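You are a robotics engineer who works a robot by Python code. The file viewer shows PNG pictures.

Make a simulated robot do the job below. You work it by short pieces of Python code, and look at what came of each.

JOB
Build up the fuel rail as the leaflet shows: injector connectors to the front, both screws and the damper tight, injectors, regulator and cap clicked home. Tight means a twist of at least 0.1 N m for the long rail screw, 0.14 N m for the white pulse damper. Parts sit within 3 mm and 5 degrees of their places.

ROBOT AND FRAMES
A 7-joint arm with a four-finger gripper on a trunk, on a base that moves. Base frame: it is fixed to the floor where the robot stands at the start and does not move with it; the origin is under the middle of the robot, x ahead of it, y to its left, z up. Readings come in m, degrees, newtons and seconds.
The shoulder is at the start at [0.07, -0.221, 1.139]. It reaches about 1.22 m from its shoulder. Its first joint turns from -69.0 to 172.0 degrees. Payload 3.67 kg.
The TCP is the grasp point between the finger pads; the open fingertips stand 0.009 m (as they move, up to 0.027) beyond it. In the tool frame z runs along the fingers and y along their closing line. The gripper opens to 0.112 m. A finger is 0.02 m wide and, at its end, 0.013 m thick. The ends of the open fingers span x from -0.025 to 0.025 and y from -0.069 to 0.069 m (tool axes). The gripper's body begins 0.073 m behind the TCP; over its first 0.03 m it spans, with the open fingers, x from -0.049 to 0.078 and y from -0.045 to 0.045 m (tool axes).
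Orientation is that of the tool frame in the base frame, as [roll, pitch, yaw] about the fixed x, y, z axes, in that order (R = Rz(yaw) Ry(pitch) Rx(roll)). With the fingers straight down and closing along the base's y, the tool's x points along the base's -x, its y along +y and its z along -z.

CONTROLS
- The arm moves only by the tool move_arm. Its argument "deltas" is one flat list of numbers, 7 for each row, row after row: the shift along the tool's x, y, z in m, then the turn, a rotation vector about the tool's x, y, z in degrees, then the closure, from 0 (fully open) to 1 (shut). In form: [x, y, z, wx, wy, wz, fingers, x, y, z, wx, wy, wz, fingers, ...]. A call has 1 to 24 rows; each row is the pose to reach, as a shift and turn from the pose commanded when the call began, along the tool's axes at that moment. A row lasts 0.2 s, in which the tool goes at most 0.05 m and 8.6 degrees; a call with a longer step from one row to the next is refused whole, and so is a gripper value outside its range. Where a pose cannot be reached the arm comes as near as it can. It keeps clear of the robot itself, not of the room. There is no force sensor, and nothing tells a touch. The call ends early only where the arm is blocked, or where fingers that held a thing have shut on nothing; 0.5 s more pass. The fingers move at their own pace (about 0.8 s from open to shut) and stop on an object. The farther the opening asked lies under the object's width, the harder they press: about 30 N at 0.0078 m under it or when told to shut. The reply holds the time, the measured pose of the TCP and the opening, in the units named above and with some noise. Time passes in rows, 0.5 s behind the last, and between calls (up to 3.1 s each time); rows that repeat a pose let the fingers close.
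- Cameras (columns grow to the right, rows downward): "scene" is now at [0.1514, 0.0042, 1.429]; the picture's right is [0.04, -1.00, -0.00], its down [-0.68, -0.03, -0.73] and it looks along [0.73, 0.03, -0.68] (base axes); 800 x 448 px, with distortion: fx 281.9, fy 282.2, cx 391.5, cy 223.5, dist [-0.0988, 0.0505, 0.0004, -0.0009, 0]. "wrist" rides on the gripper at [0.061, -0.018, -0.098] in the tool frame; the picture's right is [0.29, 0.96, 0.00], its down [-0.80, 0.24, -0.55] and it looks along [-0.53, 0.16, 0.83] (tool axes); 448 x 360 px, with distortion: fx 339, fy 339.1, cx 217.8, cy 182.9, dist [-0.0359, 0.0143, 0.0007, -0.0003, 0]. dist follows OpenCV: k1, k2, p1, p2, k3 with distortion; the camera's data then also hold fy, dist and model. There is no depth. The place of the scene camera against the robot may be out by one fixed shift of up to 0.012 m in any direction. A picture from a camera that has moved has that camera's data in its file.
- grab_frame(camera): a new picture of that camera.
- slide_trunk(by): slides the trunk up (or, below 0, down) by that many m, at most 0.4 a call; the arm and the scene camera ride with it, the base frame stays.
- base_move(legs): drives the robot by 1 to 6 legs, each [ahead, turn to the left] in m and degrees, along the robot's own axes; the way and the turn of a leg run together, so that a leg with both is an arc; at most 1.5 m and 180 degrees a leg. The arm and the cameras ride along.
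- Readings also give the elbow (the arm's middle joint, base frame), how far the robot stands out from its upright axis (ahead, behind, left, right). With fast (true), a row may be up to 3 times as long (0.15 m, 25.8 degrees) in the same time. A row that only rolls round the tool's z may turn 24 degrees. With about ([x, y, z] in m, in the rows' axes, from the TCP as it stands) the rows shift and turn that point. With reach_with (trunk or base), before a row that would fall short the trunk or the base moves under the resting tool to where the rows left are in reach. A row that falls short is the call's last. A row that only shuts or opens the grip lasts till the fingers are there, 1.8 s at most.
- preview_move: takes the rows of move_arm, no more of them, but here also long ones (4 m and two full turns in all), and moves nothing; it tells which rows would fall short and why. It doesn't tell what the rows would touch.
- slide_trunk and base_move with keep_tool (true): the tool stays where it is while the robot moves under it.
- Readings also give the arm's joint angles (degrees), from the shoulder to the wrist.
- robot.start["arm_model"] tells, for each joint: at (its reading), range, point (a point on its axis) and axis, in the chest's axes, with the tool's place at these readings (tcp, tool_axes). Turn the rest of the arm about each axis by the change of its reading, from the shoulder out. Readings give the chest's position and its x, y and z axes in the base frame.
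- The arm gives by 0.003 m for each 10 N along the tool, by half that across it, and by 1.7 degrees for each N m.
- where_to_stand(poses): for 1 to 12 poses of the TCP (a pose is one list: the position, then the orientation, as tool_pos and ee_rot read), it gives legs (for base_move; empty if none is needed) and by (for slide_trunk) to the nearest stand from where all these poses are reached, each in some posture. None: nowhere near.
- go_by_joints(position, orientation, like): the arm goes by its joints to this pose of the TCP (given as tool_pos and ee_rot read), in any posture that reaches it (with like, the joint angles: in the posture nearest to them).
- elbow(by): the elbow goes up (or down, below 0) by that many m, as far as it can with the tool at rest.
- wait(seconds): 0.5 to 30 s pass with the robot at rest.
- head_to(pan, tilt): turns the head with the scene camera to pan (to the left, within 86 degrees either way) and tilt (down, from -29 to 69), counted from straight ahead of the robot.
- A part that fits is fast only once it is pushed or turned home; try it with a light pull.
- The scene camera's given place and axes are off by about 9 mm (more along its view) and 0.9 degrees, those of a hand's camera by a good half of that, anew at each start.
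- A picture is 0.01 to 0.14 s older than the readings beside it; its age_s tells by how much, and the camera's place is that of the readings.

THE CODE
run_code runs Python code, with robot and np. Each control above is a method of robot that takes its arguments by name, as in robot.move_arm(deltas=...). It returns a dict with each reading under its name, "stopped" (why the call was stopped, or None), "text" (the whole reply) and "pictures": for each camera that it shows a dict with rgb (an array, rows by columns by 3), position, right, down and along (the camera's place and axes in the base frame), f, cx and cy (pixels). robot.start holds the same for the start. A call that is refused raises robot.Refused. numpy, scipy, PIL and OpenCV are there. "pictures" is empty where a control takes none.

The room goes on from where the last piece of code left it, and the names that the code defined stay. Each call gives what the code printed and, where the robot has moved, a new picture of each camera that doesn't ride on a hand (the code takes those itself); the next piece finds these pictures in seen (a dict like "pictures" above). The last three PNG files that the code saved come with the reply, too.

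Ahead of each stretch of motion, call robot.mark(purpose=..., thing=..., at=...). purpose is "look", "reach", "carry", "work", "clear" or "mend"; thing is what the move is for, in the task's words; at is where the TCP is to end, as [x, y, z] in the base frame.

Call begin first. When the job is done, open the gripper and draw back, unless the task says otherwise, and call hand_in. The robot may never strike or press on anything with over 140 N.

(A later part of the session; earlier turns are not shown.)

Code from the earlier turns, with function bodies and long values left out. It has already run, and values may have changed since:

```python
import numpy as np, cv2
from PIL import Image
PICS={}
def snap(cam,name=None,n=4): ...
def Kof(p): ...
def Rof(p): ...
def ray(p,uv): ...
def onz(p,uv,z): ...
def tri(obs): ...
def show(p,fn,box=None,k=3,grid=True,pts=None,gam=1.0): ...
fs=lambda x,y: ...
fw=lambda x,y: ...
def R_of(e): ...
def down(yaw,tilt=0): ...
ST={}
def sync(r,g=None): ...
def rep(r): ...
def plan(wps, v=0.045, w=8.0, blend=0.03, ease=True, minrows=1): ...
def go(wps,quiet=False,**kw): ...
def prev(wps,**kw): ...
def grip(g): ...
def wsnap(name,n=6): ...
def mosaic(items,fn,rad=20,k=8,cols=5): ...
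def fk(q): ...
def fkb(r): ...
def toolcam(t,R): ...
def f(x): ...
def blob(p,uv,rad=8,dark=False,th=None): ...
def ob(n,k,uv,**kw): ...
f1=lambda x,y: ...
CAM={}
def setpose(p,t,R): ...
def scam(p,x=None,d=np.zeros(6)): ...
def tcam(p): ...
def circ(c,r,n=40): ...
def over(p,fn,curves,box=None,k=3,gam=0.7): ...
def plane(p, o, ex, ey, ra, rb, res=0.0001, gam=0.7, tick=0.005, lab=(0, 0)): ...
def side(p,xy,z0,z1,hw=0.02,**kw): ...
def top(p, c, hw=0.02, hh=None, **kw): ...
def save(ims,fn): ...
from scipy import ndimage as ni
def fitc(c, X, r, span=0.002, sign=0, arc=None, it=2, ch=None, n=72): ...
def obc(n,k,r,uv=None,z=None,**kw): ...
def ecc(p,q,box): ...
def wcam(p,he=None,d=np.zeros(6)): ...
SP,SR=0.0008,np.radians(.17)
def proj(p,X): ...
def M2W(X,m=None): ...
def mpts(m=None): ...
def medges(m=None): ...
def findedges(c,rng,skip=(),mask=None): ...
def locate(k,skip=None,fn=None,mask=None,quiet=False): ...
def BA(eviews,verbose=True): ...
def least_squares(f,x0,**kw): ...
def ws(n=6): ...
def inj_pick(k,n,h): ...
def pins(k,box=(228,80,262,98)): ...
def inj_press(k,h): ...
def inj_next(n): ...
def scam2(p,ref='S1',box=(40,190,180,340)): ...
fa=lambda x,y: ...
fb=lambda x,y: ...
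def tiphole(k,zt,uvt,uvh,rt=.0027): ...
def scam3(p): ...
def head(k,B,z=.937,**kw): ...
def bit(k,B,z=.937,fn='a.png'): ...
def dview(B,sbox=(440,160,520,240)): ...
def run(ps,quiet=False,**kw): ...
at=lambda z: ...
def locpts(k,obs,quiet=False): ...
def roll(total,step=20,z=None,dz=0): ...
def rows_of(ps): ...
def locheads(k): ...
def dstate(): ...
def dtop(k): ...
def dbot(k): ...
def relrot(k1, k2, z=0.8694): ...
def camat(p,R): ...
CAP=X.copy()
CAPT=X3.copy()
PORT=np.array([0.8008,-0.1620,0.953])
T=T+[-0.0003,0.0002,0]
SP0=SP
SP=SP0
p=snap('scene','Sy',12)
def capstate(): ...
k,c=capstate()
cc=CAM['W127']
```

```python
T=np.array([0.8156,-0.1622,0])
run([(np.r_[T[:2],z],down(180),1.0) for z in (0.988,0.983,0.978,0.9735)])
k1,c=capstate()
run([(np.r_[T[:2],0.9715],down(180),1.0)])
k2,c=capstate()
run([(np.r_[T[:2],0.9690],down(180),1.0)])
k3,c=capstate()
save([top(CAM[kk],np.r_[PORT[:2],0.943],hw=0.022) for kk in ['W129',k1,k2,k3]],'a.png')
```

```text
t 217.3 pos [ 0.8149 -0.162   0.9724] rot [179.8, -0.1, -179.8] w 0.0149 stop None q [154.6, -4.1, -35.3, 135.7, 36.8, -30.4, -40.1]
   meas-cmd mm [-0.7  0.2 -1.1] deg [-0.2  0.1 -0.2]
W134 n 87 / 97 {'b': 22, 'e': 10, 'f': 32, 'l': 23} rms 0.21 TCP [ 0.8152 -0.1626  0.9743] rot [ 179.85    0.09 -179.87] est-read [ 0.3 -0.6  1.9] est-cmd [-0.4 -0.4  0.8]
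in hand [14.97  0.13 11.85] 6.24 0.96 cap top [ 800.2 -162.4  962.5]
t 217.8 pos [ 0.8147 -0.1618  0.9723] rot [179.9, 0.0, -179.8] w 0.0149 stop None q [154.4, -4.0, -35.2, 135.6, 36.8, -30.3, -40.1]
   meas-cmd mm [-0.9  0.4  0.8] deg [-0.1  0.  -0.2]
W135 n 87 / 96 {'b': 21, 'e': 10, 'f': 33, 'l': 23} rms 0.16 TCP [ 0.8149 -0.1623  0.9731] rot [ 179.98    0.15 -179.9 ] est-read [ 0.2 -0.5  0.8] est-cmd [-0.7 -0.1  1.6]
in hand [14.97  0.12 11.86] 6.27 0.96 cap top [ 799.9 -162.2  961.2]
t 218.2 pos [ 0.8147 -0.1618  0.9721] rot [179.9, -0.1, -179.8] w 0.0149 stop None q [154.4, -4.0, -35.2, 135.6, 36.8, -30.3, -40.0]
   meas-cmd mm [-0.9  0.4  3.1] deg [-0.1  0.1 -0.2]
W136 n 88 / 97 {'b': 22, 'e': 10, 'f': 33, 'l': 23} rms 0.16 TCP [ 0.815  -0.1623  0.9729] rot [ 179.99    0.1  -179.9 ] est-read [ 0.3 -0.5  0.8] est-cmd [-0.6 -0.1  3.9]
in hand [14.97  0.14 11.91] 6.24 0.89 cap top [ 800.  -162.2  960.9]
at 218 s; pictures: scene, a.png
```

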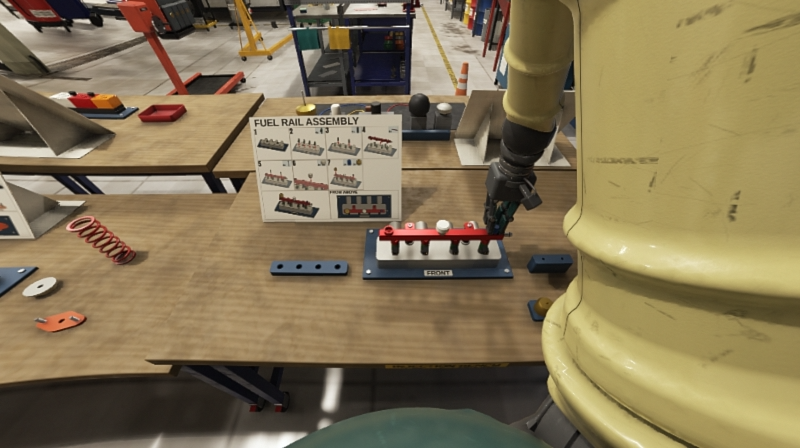

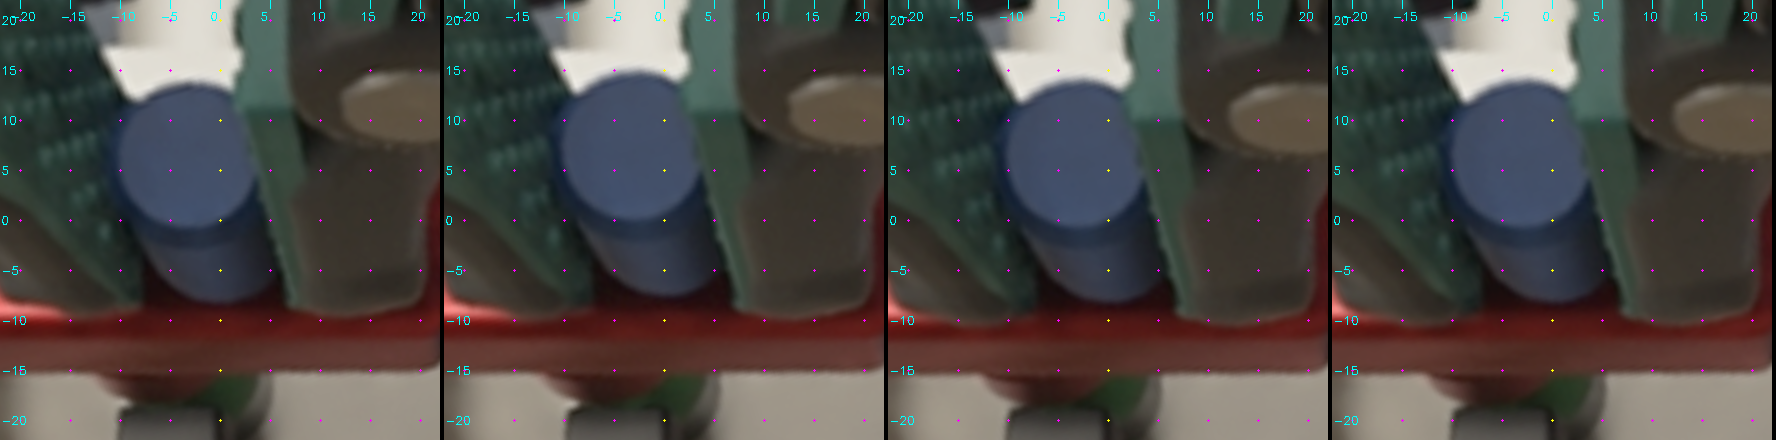

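```python
for i in range(1,50):
    kk='W%d'%i
    if kk not in PICS: continue
    p=PICS[kk];print(kk,'read',(p['tp']*1e3).round(1),'cmd',(p['cp']*1e3).round(1) if 'cp' in p else None,'est',(CAM[kk]['ep']*1e3).round(1) if kk in CAM and 'ep' in CAM[kk] else None,p.get('w'))
```

```text
W1 read [ 624.9  425.8 1181.5] cmd None est [ 624.6  425.2 1182. ] None
W2 read [768.2 200.1 992.3] cmd [770. 200. 990.] est None 0.1123
W3 read [778.5 213.8 927.7] cmd [777.8 214.7 930. ] est [778.1 214.6 927.6] 0.04
W4 read [780.2 213.1 878. ] cmd [778.2 214.3 880.5] est [780.1 214.  878. ] 0.04
W5 read [777.9 214.1 878. ] cmd [778.2 214.3 880.5] est None 0.0166
W6 read [791.  -22.4 961. ] cmd [790. -20. 965.] est [791.3 -23.2 962.7] 0.0166
W7 read [ 801.1 -147.7  937.1] cmd [ 800.3 -147.5  938. ] est [ 801.1 -148.4  935.7] 0.0166
W8 read [ 800.7 -148.6  913.1] cmd [ 800.8 -148.1  902. ] est [ 800.2 -148.2  913.9] 0.0166
W9 read [ 800.7 -148.6  913.1] cmd [ 800.8 -148.1  916.5] est [ 800.2 -148.2  914. ] 0.0166
W10 read [ 800.5 -149.3  918. ] cmd [ 800.8 -148.1  916.5] est [ 801.2 -148.9  917.3] 0.0376
W11 read [780.2 264.8 918.9] cmd [778.5 264.2 920. ] est None 0.0376
W21 read [777.6 263.9 878. ] cmd [777.6 263.2 878.5] est None 0.0168
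W22 read [801.3 -76.2 937.6] cmd [800.5 -76.2 936. ] est [800.9 -76.6 936.9] 0.0168
W23 read [800.4 -75.1 913.3] cmd [800.5 -76.2 904. ] est [799.7 -76.6 914.7] 0.0168
W24 read [800.4 -75.1 913.3] cmd [800.5 -76.2 917.2] est [799.7 -76.7 914.7] 0.0168
W25 read [801.3 -75.1 917.6] cmd [800.5 -76.2 917.2] est [801.2 -75.8 917.6] 0.0378
W26 read [778.1 312.1 921.4] cmd [778.4 314.1 920. ] est None 0.0378
W27 read [778.8 315.  878. ] cmd [778.6 316.1 878.5] est None 0.0166
W28 read [800.8  -4.3 936. ] cmd [800.1  -4.3 936. ] est [799.7  -4.1 936.2] 0.0166
W29 read [800.6  -4.6 914.1] cmd [800.1  -4.3 904. ] est [799.5  -4.  914.7] 0.0166
W30 read [800.7  -4.6 914.1] cmd [800.1  -4.3 917.2] est [799.5  -4.1 914.7] 0.0166
W31 read [801.6  -4.  917. ] cmd [800.1  -4.3 917.2] est [800.6  -4.6 917.8] 0.0375
W32 read [778.4 362.9 920.8] cmd [778.2 363.8 920. ] est None 0.0375
W33 read [779.6 364.6 879.1] cmd [778.6 364.9 878.5] est None 0.0166
W34 read [800.6  69.9 935.2] cmd [799.8  67.7 936. ] est [800.9  69.6 935.7] 0.0166
W35 read [799.4  66.1 913.9] cmd [799.8  67.7 904. ] est [798.9  67.3 915.4] 0.0166
W36 read [799.4  66.1 913.9] cmd [799.8  67.7 917.9] est [798.9  67.2 915.5] 0.0164
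W37 read [799.7  66.1 918. ] cmd [799.8  67.7 917.9] est [799.1  66.1 918.4] 0.0376
W38 read [887.9 430.8 915.9] cmd [887.4 432.5 915. ] est None 0.0376
W39 read [907.2 491.7 915.1] cmd [909.  494.5 915. ] est None 0.0376
W40 read [908.9 497.3 873.5] cmd [909.7 499.2 871.8] est None 0.0324
W41 read [909.2 497.1 873.1] cmd [909.7 499.2 871.8] est None 0.0121
W42 read [831.9  29.6 934.4] cmd [831.9  31.9 936. ] est [831.3  29.9 935.6] 0.0121
W43 read [832.   33.2 924.9] cmd [831.9  31.9 920.5] est [831.9  32.6 925.5] 0.0121
W44 read [832.7  33.2 924.9] cmd [831.9  31.6 924.5] est [832.3  32.2 925. ] 0.0247
W45 read [1068.6 -113.1  918.5] cmd [1068.  -115.4  920. ] est None 0.0377
W46 read [1067.9 -114.4  873.4] cmd [1067.6 -115.4  873. ] est None 0.0316
W47 read [1069.3 -116.8  874.6] cmd [1067.6 -115.4  873. ] est None 0.0104
W48 read [1069.3 -116.8  874.6] cmd [1067.6 -115.4  873. ] est None 0.0104
W49 read [ 832.2 -110.5  938.8] cmd [ 832.6 -112.1  938. ] est [ 832.2 -111.4  938.7] 0.0104
at 218 s; pictures: none, as the robot has not moved
```

```python
robot.mark(purpose='work',thing='blue cap',at=[T[0],T[1],0.972])
run([(np.r_[T[:2],0.9663],down(180),1.0)])
k1,c=capstate();zs=c['ep'][2]
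run([(np.r_[T[:2],z],down(180),1.0) for z in (0.970,zs,zs+0.0012)])
k2,c=capstate()
save([top(CAM[kk],np.r_[PORT[:2],0.943],hw=0.022) for kk in ['W129','W136',k1,k2]],'a.png')
```

```text
t 218.7 pos [ 0.8163 -0.1627  0.9709] rot [-179.9, -0.2, -179.8] w 0.0149 stop None q [154.1, -3.9, -35.2, 135.4, 36.8, -30.3, -39.9]
   meas-cmd mm [ 0.7 -0.5  4.6] deg [ 0.1  0.2 -0.2]
W137 n 88 / 95 {'b': 22, 'e': 10, 'f': 33, 'l': 23} rms 0.18 TCP [ 0.8155 -0.1621  0.9716] rot [-179.98   -0.11 -179.94] est-read [-0.8  0.6  0.7] est-cmd [-0.1  0.1  5.3]
in hand [14.97  0.12 11.82] 6.27 0.93 cap top [ 800.5 -162.   959.8]
t 219.6 pos [ 0.8159 -0.1619  0.9748] rot [179.9, 0.0, -179.8] w 0.0149 stop None q [154.5, -4.0, -35.2, 135.6, 36.6, -30.3, -39.9]
   meas-cmd mm [0.3    0.3    1.9657] deg [-0.1  0.  -0.2]
W138 n 91 / 99 {'b': 22, 'e': 11, 'f': 35, 'l': 23} rms 0.18 TCP [ 0.8149 -0.1622  0.9727] rot [-179.91    0.09 -179.87] est-read [-1.  -0.3 -2.1] est-cmd [-0.7 -0.  -0.1]
in hand [14.97 -0.02 11.46] 6.25 0.96 cap top [ 800.  -162.3  961.2]
at 220 s; pictures: scene, a.png
```

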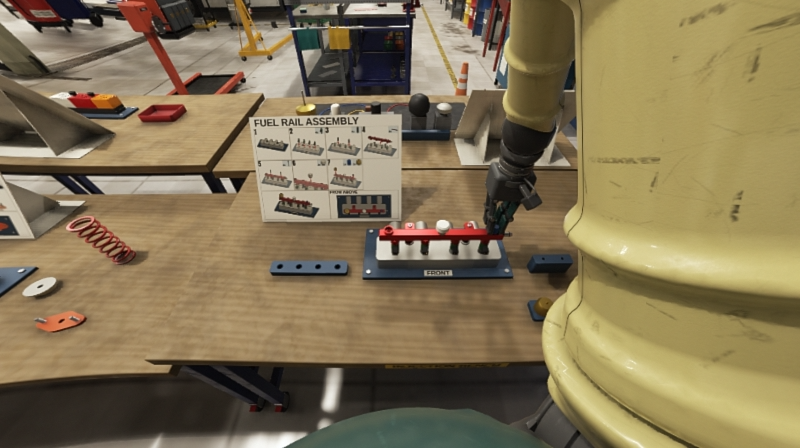

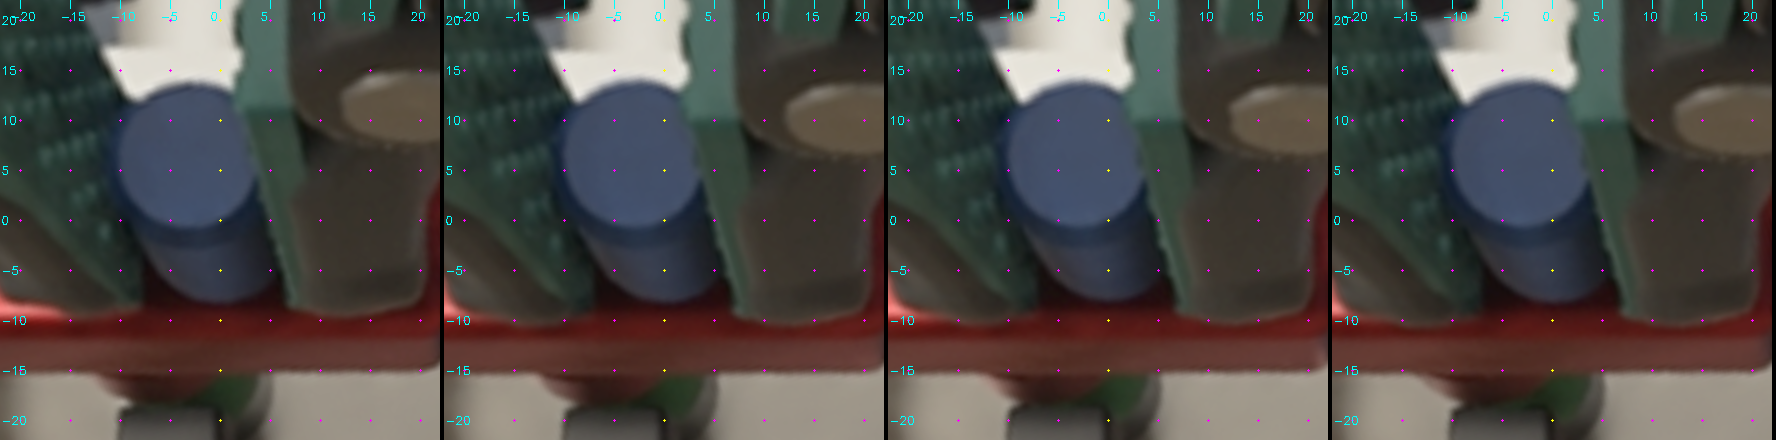

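```python
show(PICS['W137'],'w.png',k=3)
def dif(a,b): return np.clip(128+4*(PICS[b]['rgb'].astype(float)*PICS[a]['rgb'].mean()/PICS[b]['rgb'].mean()-PICS[a]['rgb'].astype(float)),0,255).astype(np.uint8)
save([cv2.resize(dif(a,b),None,fx=2,fy=2) for a,b in (('W136','W137'),('W137','W138'))],'a.png')
save([cv2.resize(dif(a,b),None,fx=2,fy=2) for a,b in (('W135','W136'),('W135','W138'))],'b.png')
```

```text
at 220 s; pictures: w.png, a.png, b.png
```

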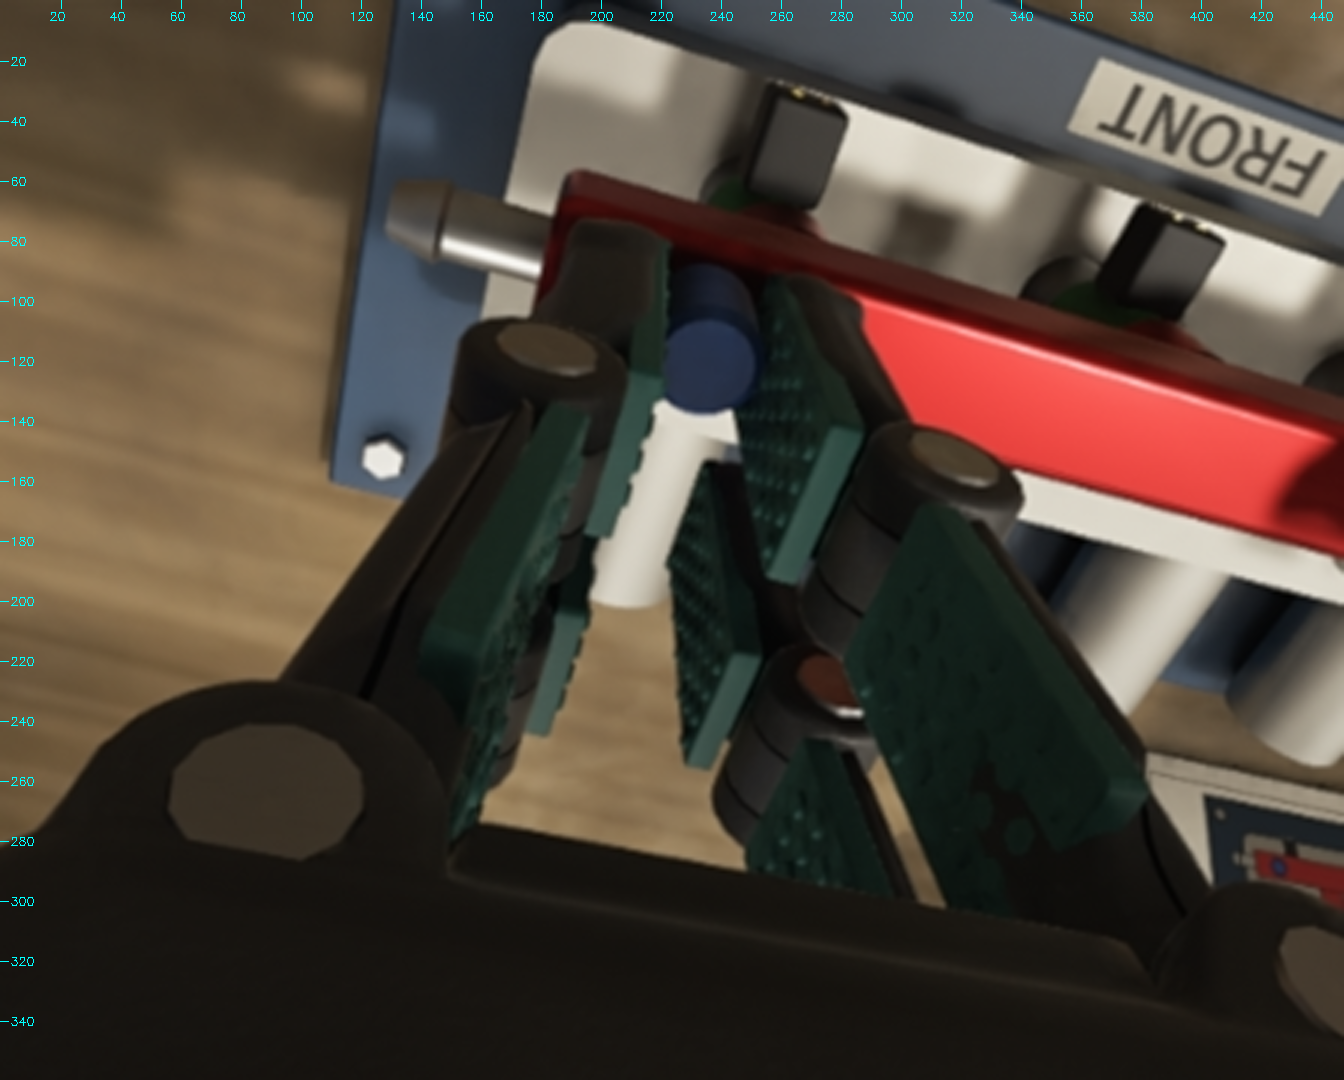

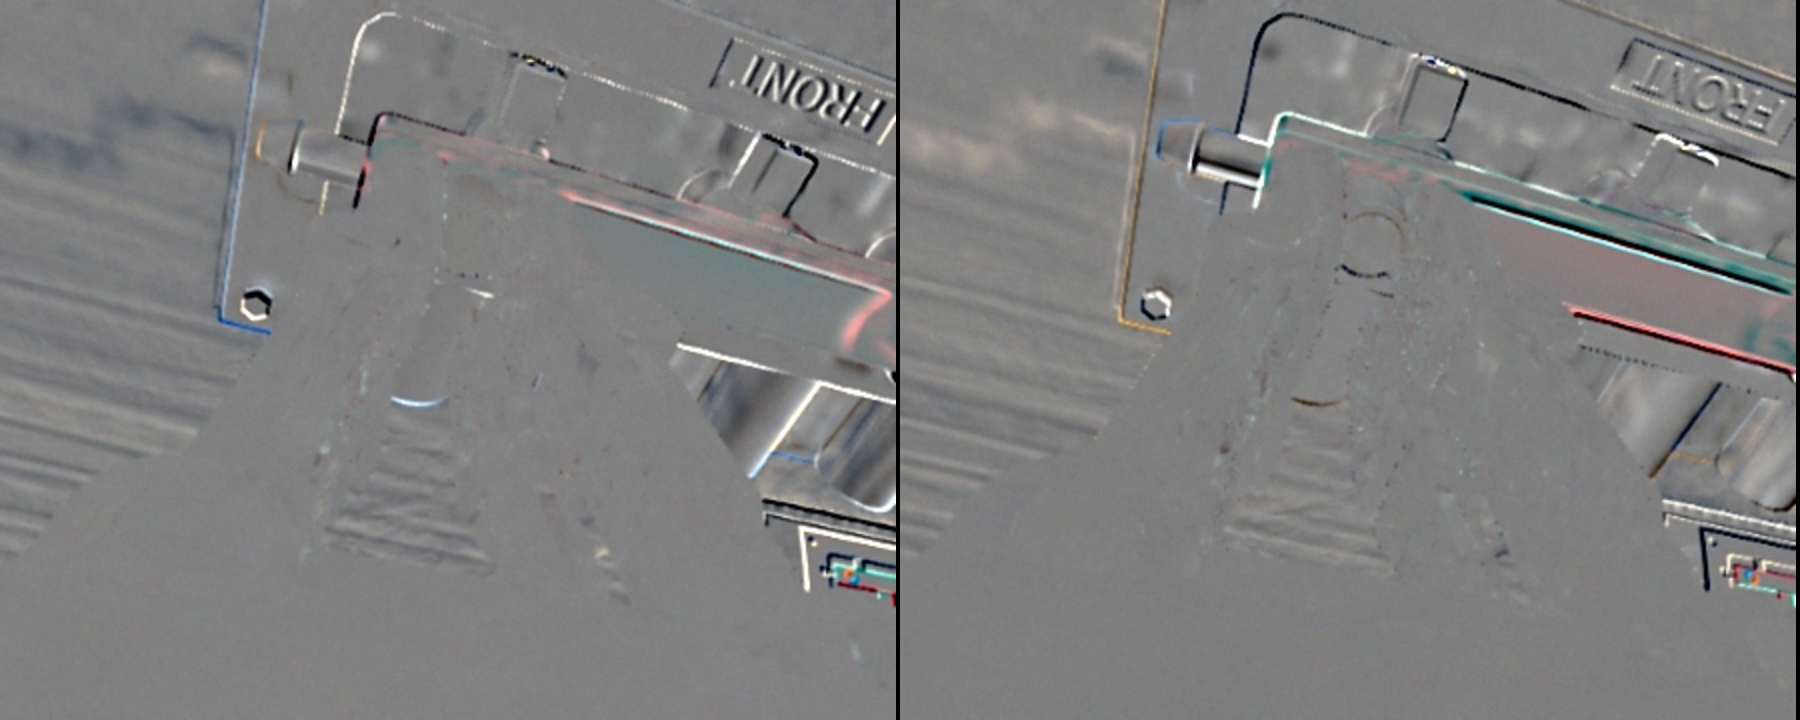

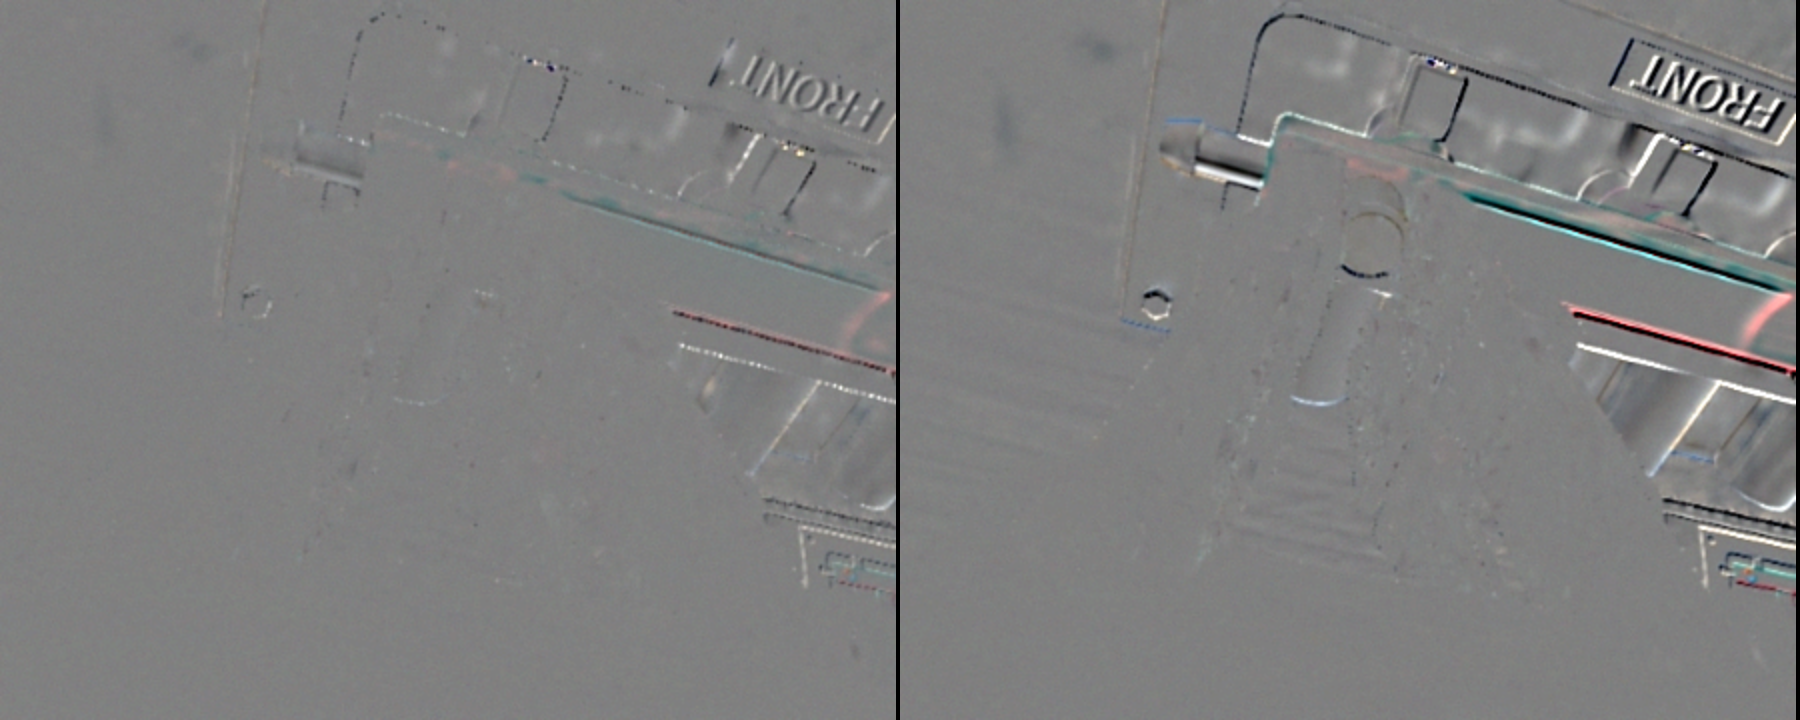

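```python
res=[]
for z in (0.9700,0.9660,0.9703):
    run([(np.r_[T[:2],z],down(180),1.0)])
    kk,c=capstate();res.append(kk)
save([cv2.resize(dif(a,b),None,fx=1.4,fy=1.4) for a,b in (('W138',res[0]),(res[0],res[1]),(res[1],res[2]))],'a.png')
```

```text
t 220.0 pos [ 0.8159 -0.1619  0.9743] rot [179.9, -0.1, -179.8] w 0.0149 stop None q [154.4, -3.9, -35.2, 135.6, 36.6, -30.2, -39.9]
   meas-cmd mm [0.3 0.3 4.3] deg [-0.1  0.1 -0.2]
W139 n 87 / 95 {'b': 22, 'e': 10, 'f': 32, 'l': 23} rms 0.16 TCP [ 0.815  -0.1622  0.9732] rot [-179.97    0.04 -179.89] est-read [-0.9 -0.3 -1.1] est-cmd [-0.6  0.   3.2]
in hand [14.97  0.04 11.58] 6.22 0.93 cap top [ 800.  -162.2  961.7]
t 220.4 pos [ 0.8152 -0.1612  0.9719] rot [-180.0, -0.2, -179.7] w 0.0149 stop None q [154.1, -3.9, -35.1, 135.4, 36.5, -30.4, -39.7]
   meas-cmd mm [-0.4  1.   5.9] deg [ 0.   0.2 -0.3]
W140 n 89 / 97 {'b': 23, 'e': 10, 'f': 33, 'l': 23} rms 0.16 TCP [ 0.8152 -0.1619  0.9724] rot [-179.89   -0.05 -179.9 ] est-read [-0.  -0.7  0.5] est-cmd [-0.4  0.3  6.4]
in hand [14.97 -0.   11.48] 6.26 0.92 cap top [ 800.2 -161.9  961. ]
t 220.8 pos [ 0.8151 -0.1612  0.9719] rot [179.9, -0.2, -179.7] w 0.0149 stop None q [154.3, -3.8, -35.1, 135.5, 36.5, -30.4, -39.7]
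   meas-cmd mm [-0.5  1.   1.6] deg [-0.1  0.2 -0.3]
W141 n 87 / 95 {'b': 23, 'e': 10, 'f': 31, 'l': 23} rms 0.16 TCP [ 0.8152 -0.1619  0.9719] rot [-179.95   -0.01 -179.89] est-read [ 0.1 -0.7  0. ] est-cmd [-0.4  0.3  1.6]
in hand [14.97  0.01 11.32] 6.27 0.96 cap top [ 800.2 -161.9  960.6]
at 221 s; pictures: scene, a.png
```

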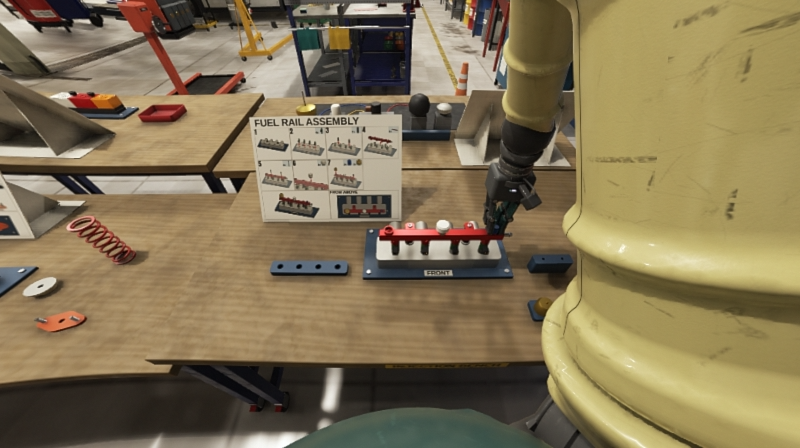

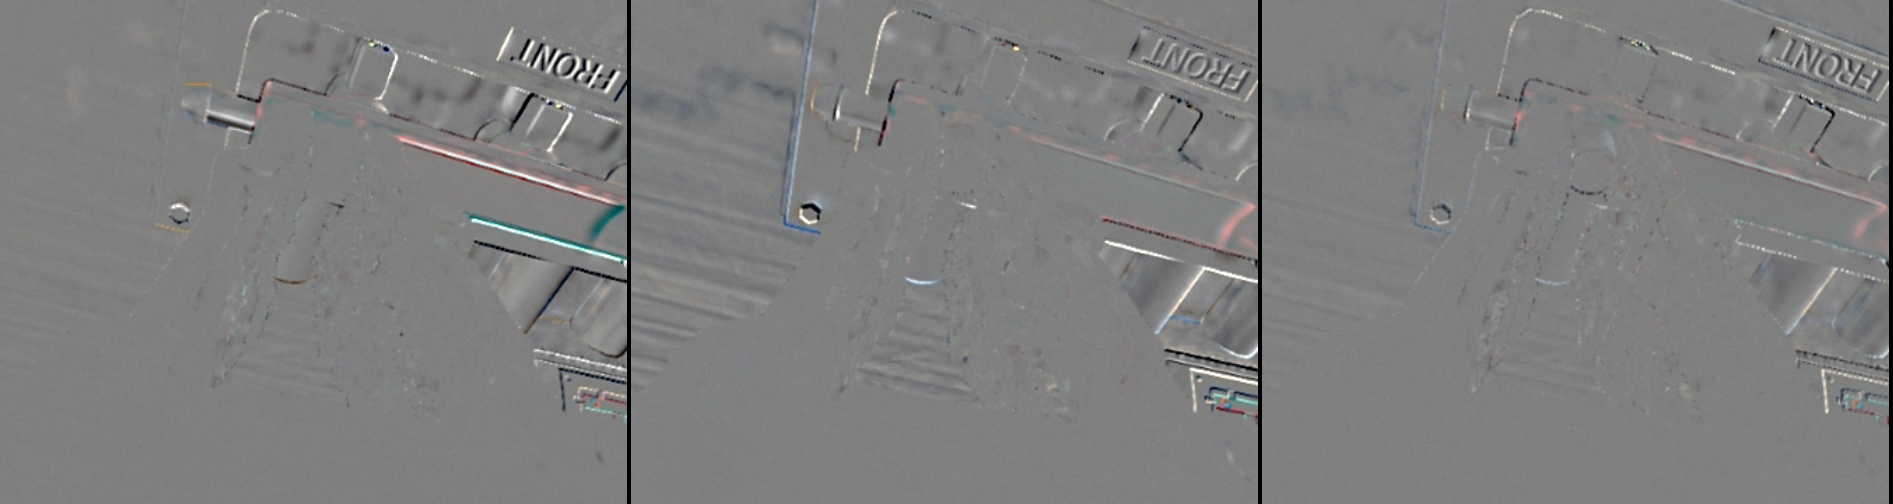

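```python
r=robot.grab_frame(camera='wrist');print(r['t'] if 't' in r else r['text'],r['pictures']['wrist'].get('age_s'))
r=robot.wait(seconds=0.6);ST['r']=r;rep(r)
kk,c=capstate();res.append(kk)
save([cv2.resize(dif(a,b),None,fx=2,fy=2) for a,b in ((res[2],res[3]),('W137',res[3]))],'a.png')
```

```text
taken 0.114
t 221.4 pos [ 0.8151 -0.1612  0.9719] rot [179.9, -0.1, -179.7] w 0.0149 stop None q [154.3, -3.8, -35.1, 135.5, 36.5, -30.3, -39.7]
   meas-cmd mm [-0.5  1.   1.6] deg [-0.1  0.1 -0.3]
W142 n 87 / 95 {'b': 23, 'e': 10, 'f': 31, 'l': 23} rms 0.16 TCP [ 0.8152 -0.1619  0.972 ] rot [-179.96    0.04 -179.92] est-read [ 0.1 -0.7  0.1] est-cmd [-0.4  0.3  1.7]
in hand [14.97 -0.03 11.22] 6.26 1.0 cap top [ 800.2 -162.   960.7]
at 221 s; pictures: scene, a.png
```

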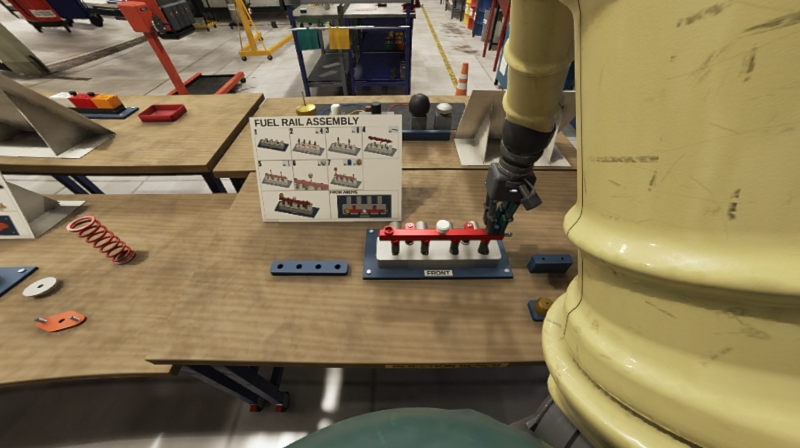

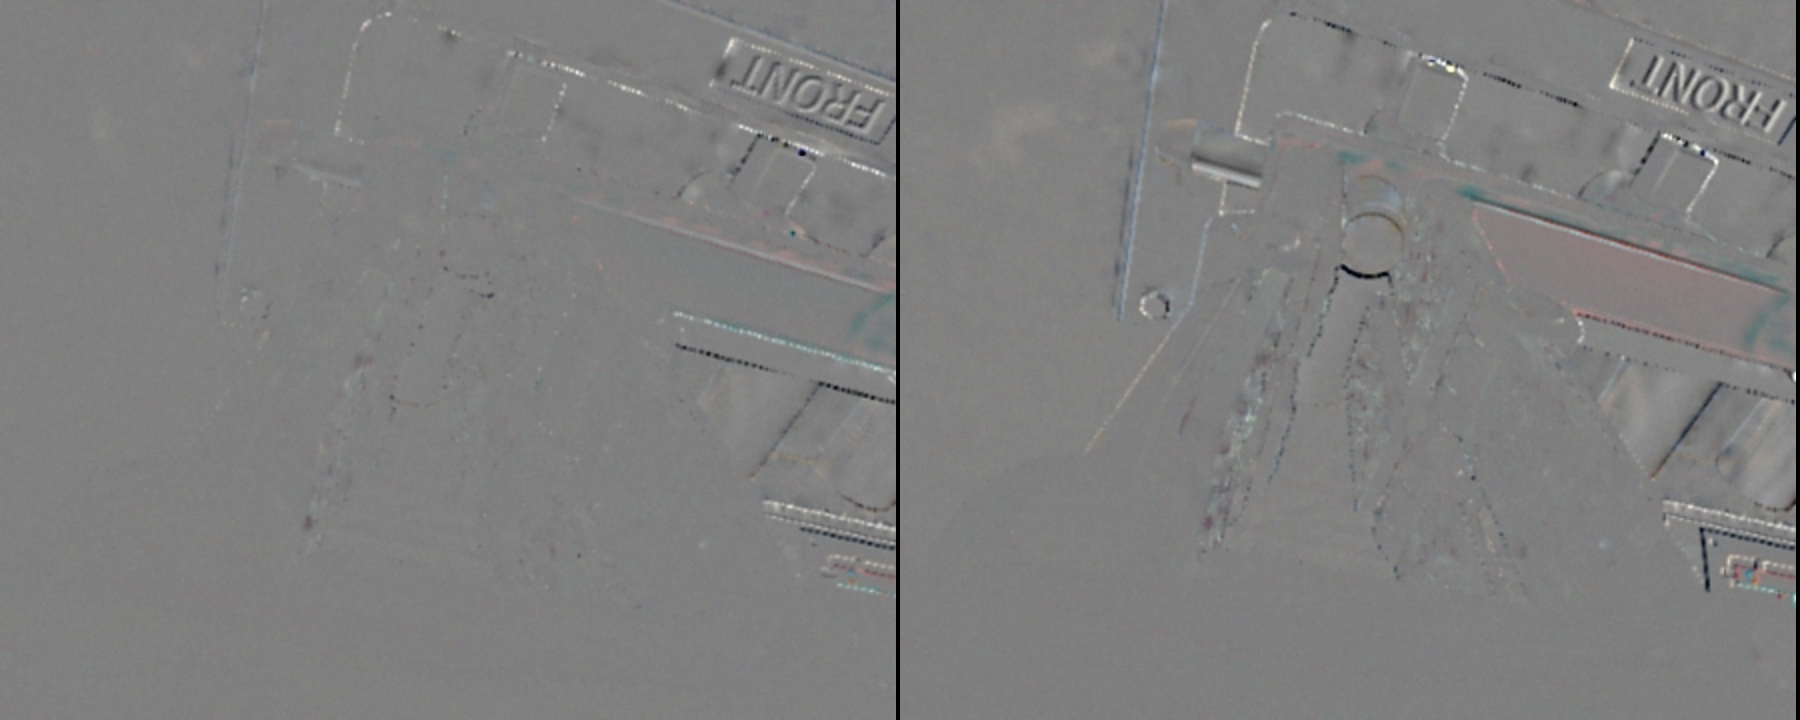

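```python
ims=[];L=[]
for kk in PICS:
    if not(kk[0]=='W' and kk[1:].isdigit() and 2<=int(kk[1:])<=123): continue
    cc=CAM[kk] if kk in CAM else wcam(PICS[kk]);d=CAP-cc['position']
    if d@cc['along']<0.05: continue
    u=proj(cc,CAP)
    if 8<u[0]<440 and 8<u[1]<280:
        el=np.degrees(np.arcsin(-d[2]/np.linalg.norm(d)));print(kk,u.round(),round(np.linalg.norm(d),3),round(el))
        if el<66: ims.append(cv2.putText(side(cc,CAP[:2],0.80,0.85,hw=0.013),'%s %d'%(kk,el),(60,490),0,0.7,(0,255,255),2))
while len(ims)%7: ims.append(ims[0]*0)
Image.fromarray(np.vstack([np.hstack(ims[i:i+7]) for i in range(0,len(ims),7)])).save('a.png')
```

```text
W59 [195. 171.] 0.28 58
W60 [181. 183.] 0.236 56
W61 [176. 200.] 0.22 53
W62 [176. 198.] 0.219 53
W68 [253. 202.] 0.244 53
W69 [254. 216.] 0.228 51
W70 [254. 215.] 0.228 51
W77 [311. 170.] 0.455 55
W78 [358. 178.] 0.377 51
W79 [369. 197.] 0.354 47
W80 [368. 196.] 0.354 47
W81 [26. 12.] 0.448 63
W82 [19. 17.] 0.431 61
W83 [15. 18.] 0.426 61
W84 [13. 18.] 0.423 60
W85 [13. 16.] 0.423 61
W86 [13. 15.] 0.422 60
W87 [13. 15.] 0.422 60
W93 [341. 154.] 0.417 55
W94 [352. 167.] 0.394 53
W95 [370. 194.] 0.356 48
W96 [370. 194.] 0.356 48
W109 [ 36. 266.] 0.415 37
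W114 [ 37. 270.] 0.413 37
at 221 s; pictures: a.png
```

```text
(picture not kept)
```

```python
robot.mark(purpose='mend',thing='blue cap',at=[0.8005,-0.1622,0.975])
R=down(180)
run([(np.r_[T[:2],0.972],R,0.84),(np.r_[T[:2],0.9735],R,0.79),(np.array([0.812,-0.1622,0.975]),R,0.79),(np.array([0.805,-0.1622,0.9755]),R,0.79),(np.array([0.8007,-0.1622,0.9755]),R,0.79),(np.array([0.8006,-0.1622,0.9755]),R,0.79)])
def capstate2(X0=None):
    k=ws(10);c=locate(k);ct=tcam(PICS[k])
    X0=c['eR'].inv().apply(np.array([0.8003,-0.1622,0.9603])-c['ep'])
    X,rr,q=fitc(ct,X0,.0061,span=.0012,it=4,sign=-1,ch=[-.5,0,1],arc=(-60,130))
    o,d=ray(c,proj(ct,X));h=d[:2]/np.linalg.norm(d[:2]);t=((np.array([0.8003,-0.1622])-o[:2])@h)/np.linalg.norm(d[:2])
    print('in hand',(X*1e3).round(2),'px',proj(ct,X).round(2),'r',round(rr*1e3,2),round(q,2),'top by axis',((o+t*d)*1e3).round(1));return k,c
k,c=capstate2();show(PICS[k],'w.png',box=(160,70,300,210),k=7,gam=.7)
p=snap('scene','Sz',12);show(p,'s.png',box=(470,190,530,260),k=14,gam=.7)
```

```text
t 222.7 pos [ 0.8006 -0.1623  0.9754] rot [179.9, -0.1, -179.9] w 0.0235 stop None q [155.7, -4.1, -35.2, 137.4, 36.2, -29.7, -40.0]
   meas-cmd mm [ 0.  -0.1 -0.1] deg [-0.1  0.1 -0.1]
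W143 n 92 / 104 {'b': 19, 'e': 9, 'f': 40, 'l': 24} rms 0.14 TCP [ 0.8007 -0.1622  0.9748] rot [ 179.99   -0.04 -179.86] est-read [ 0.1  0.1 -0.6] est-cmd [ 0.1 -0.  -0.7]
in hand [ 0.09  0.38 14.54] px [223.99 152.  ] r 6.06 0.92 top by axis [ 800.2 -162.   961. ]
at 223 s; pictures: scene, w.png, s.png
```

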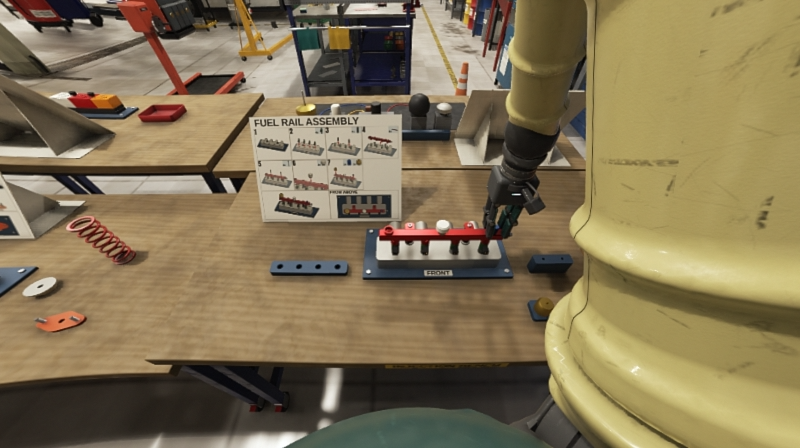

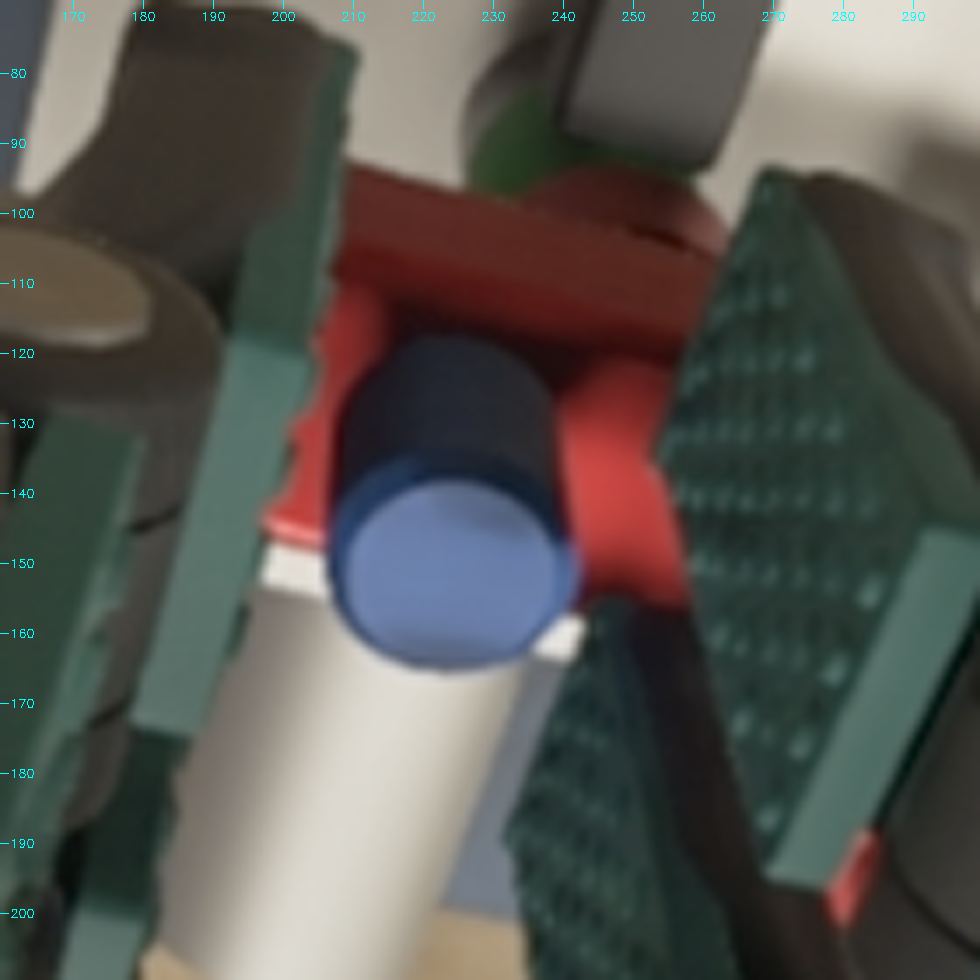

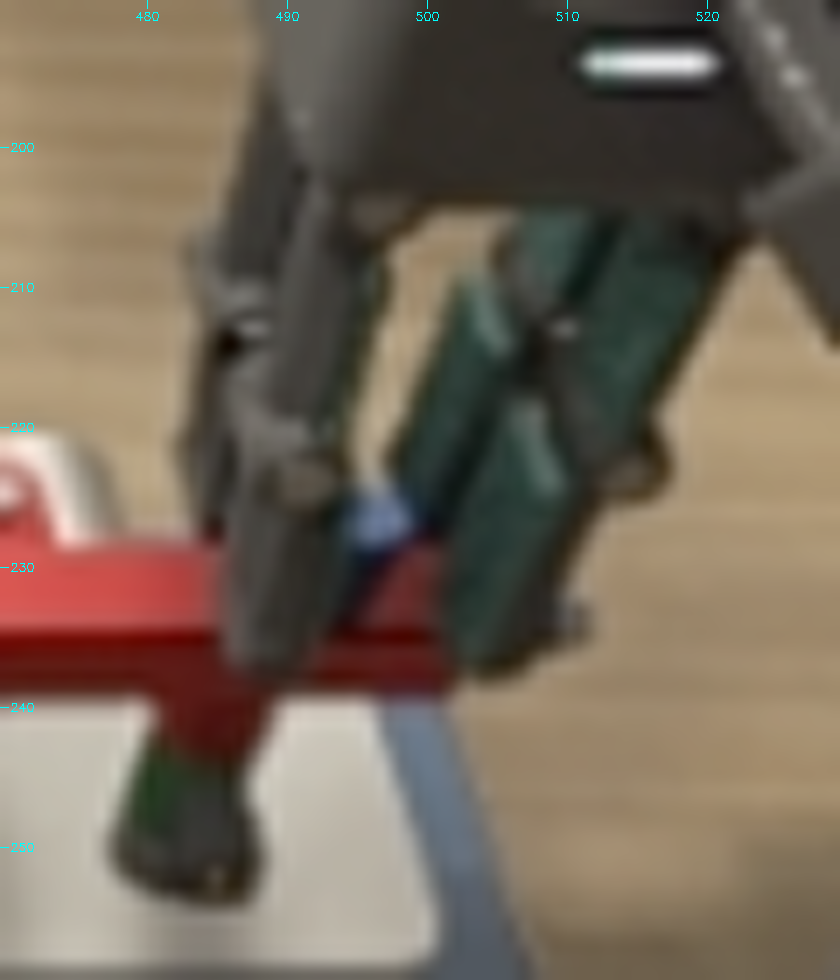

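```python
T=np.array([0.8004,-0.1621,0])
robot.mark(purpose='work',thing='blue cap',at=[T[0],T[1],0.974])
run([(np.r_[T[:2],0.9755],R,1.0)]);run([(np.r_[T[:2],0.9755],R,1.0)],quiet=True) if ST['r']['grip_width']>0.0135 else None
print(ST['r']['grip_width'])
k0=ws(10);c=locate(k0);show(PICS[k0],'a.png',box=(160,70,300,210),k=7,gam=.7)
if ST['r']['grip_width']>0.004:
    run([(np.r_[T[:2],z],R,1.0) for z in (0.972,0.968,0.965,0.9635,0.9635)])
    k=ws(10);c=locate(k);show(PICS[k],'w.png',box=(160,70,300,210),k=7,gam=.7)
```

```text
t 223.5 pos [ 0.7991 -0.1623  0.9757] rot [179.8, -0.1, -179.9] w 0.0099 stop None q [155.8, -4.1, -35.1, 137.4, 36.3, -29.6, -40.0]
   meas-cmd mm [-1.3 -0.2  0.2] deg [-0.2  0.1 -0.1]
0.0099
W144 n 97 / 107 {'b': 19, 'e': 11, 'f': 40, 'l': 27} rms 0.21 TCP [ 0.7998 -0.1621  0.9747] rot [ 179.88   -0.03 -179.87] est-read [ 0.7  0.2 -1. ] est-cmd [-0.6  0.  -0.8]
t 224.6 pos [ 0.7989 -0.1622  0.9756] rot [179.9, 0.2, -179.8] w 0.0099 stop None q [155.8, -3.9, -35.0, 137.4, 36.3, -29.1, -40.0]
   meas-cmd mm [-1.5 -0.1 12.1] deg [-0.1 -0.2 -0.2]
W145 n 95 / 107 {'b': 20, 'e': 11, 'f': 40, 'l': 24} rms 0.13 TCP [ 0.7997 -0.162   0.9747] rot [ 179.97    0.3  -179.87] est-read [ 0.8  0.2 -0.9] est-cmd [-0.7  0.1 11.2]
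at 225 s; pictures: scene, a.png, w.png
```

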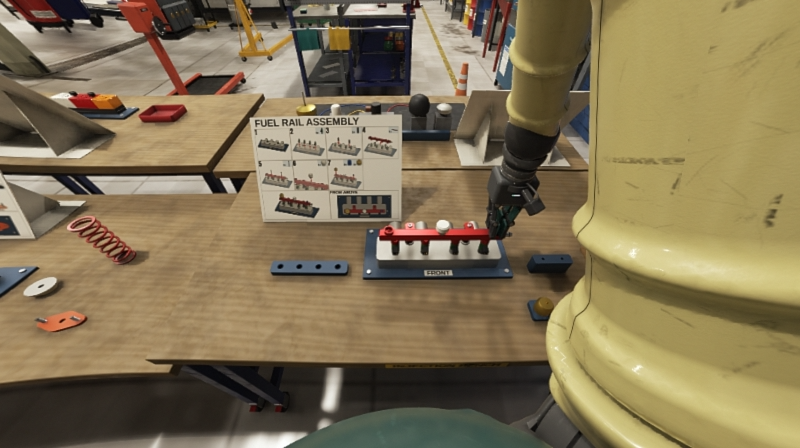

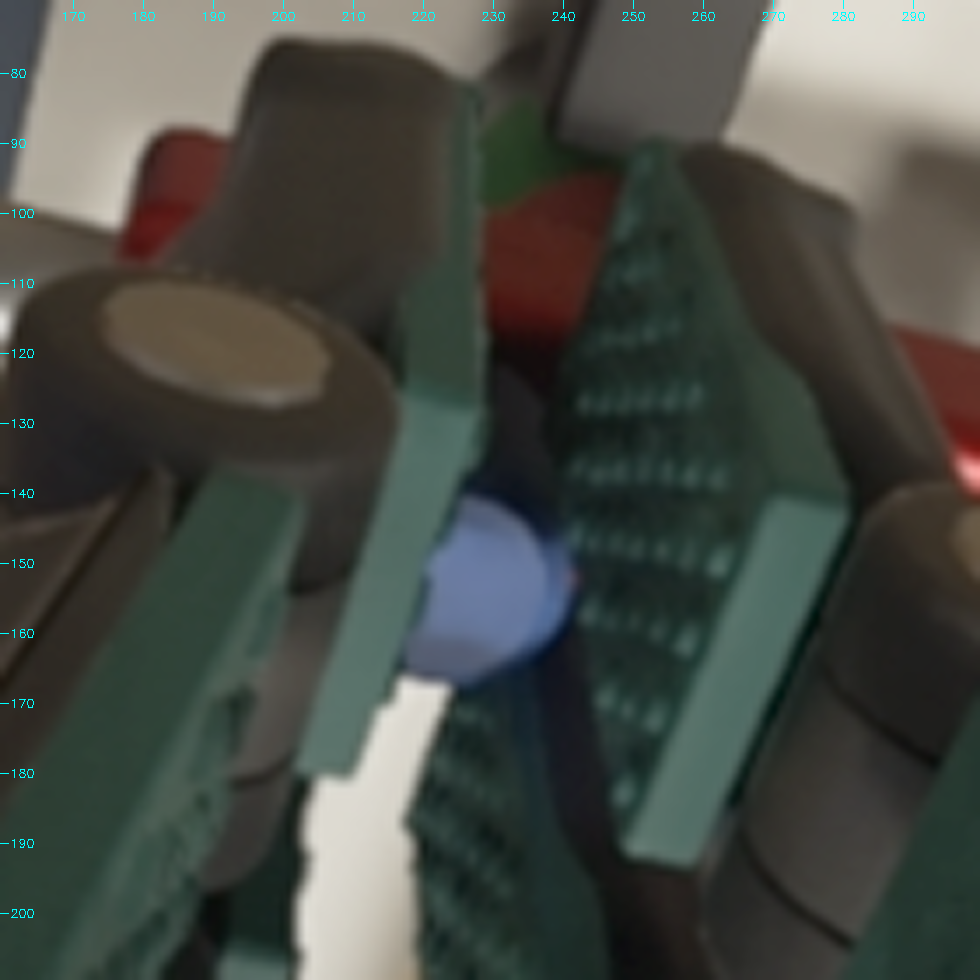

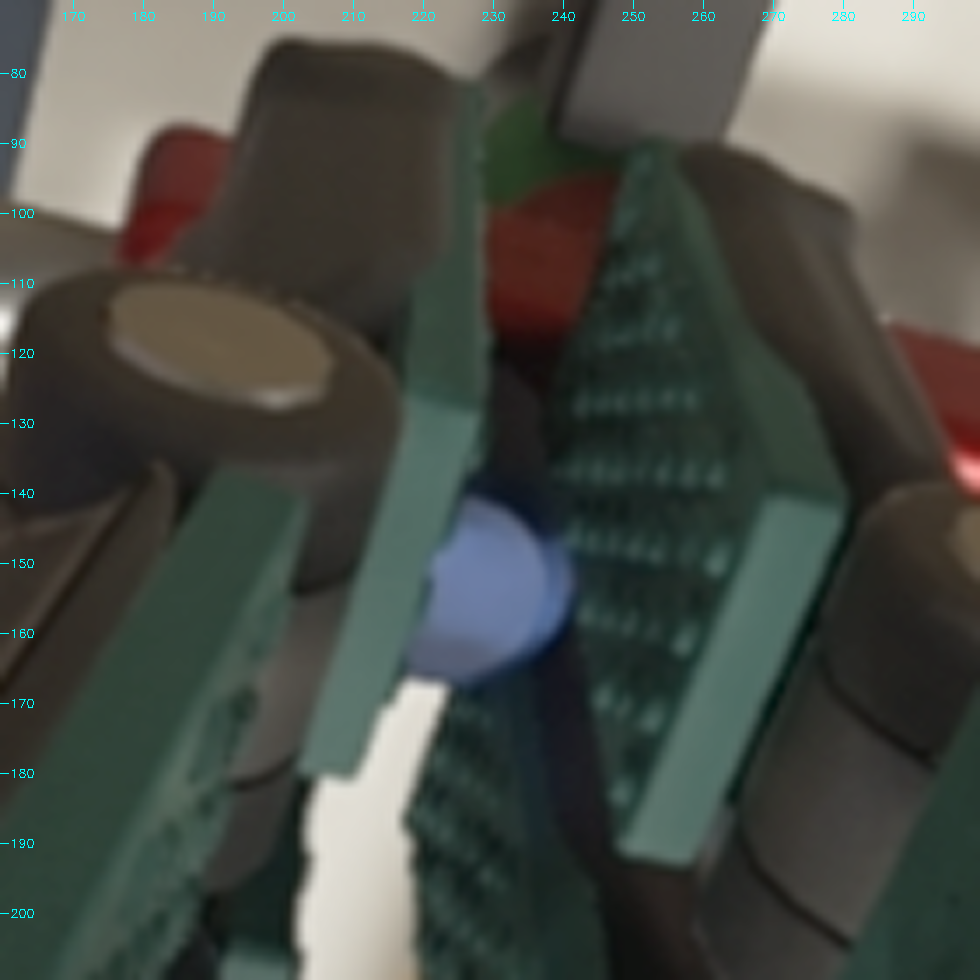

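```python
run([(np.r_[T[:2],z],R,1.0) for z in (0.969,0.974,0.976,0.9768,0.9768)])
k=ws(10);c=locate(k);show(PICS[k],'w.png',box=(160,70,300,210),k=7,gam=.7)
save([cv2.resize(dif('W144',k),None,fx=2,fy=2)],'a.png')
```

```text
t 225.9 pos [ 0.8006 -0.1623  0.9776] rot [179.7, -0.2, -179.8] w 0.0099 stop None q [155.7, -4.7, -35.5, 137.3, 36.7, -30.3, -40.4]
   meas-cmd mm [ 0.2 -0.2  0.8] deg [-0.3  0.2 -0.2]
W146 n 103 / 109 {'b': 20, 'e': 12, 'f': 41, 'l': 30} rms 0.25 TCP [ 0.8003 -0.1625  0.9765] rot [ 179.84   -0.15 -179.88] est-read [-0.3 -0.2 -1.1] est-cmd [-0.1 -0.4 -0.3]
at 226 s; pictures: scene, w.png, a.png
```

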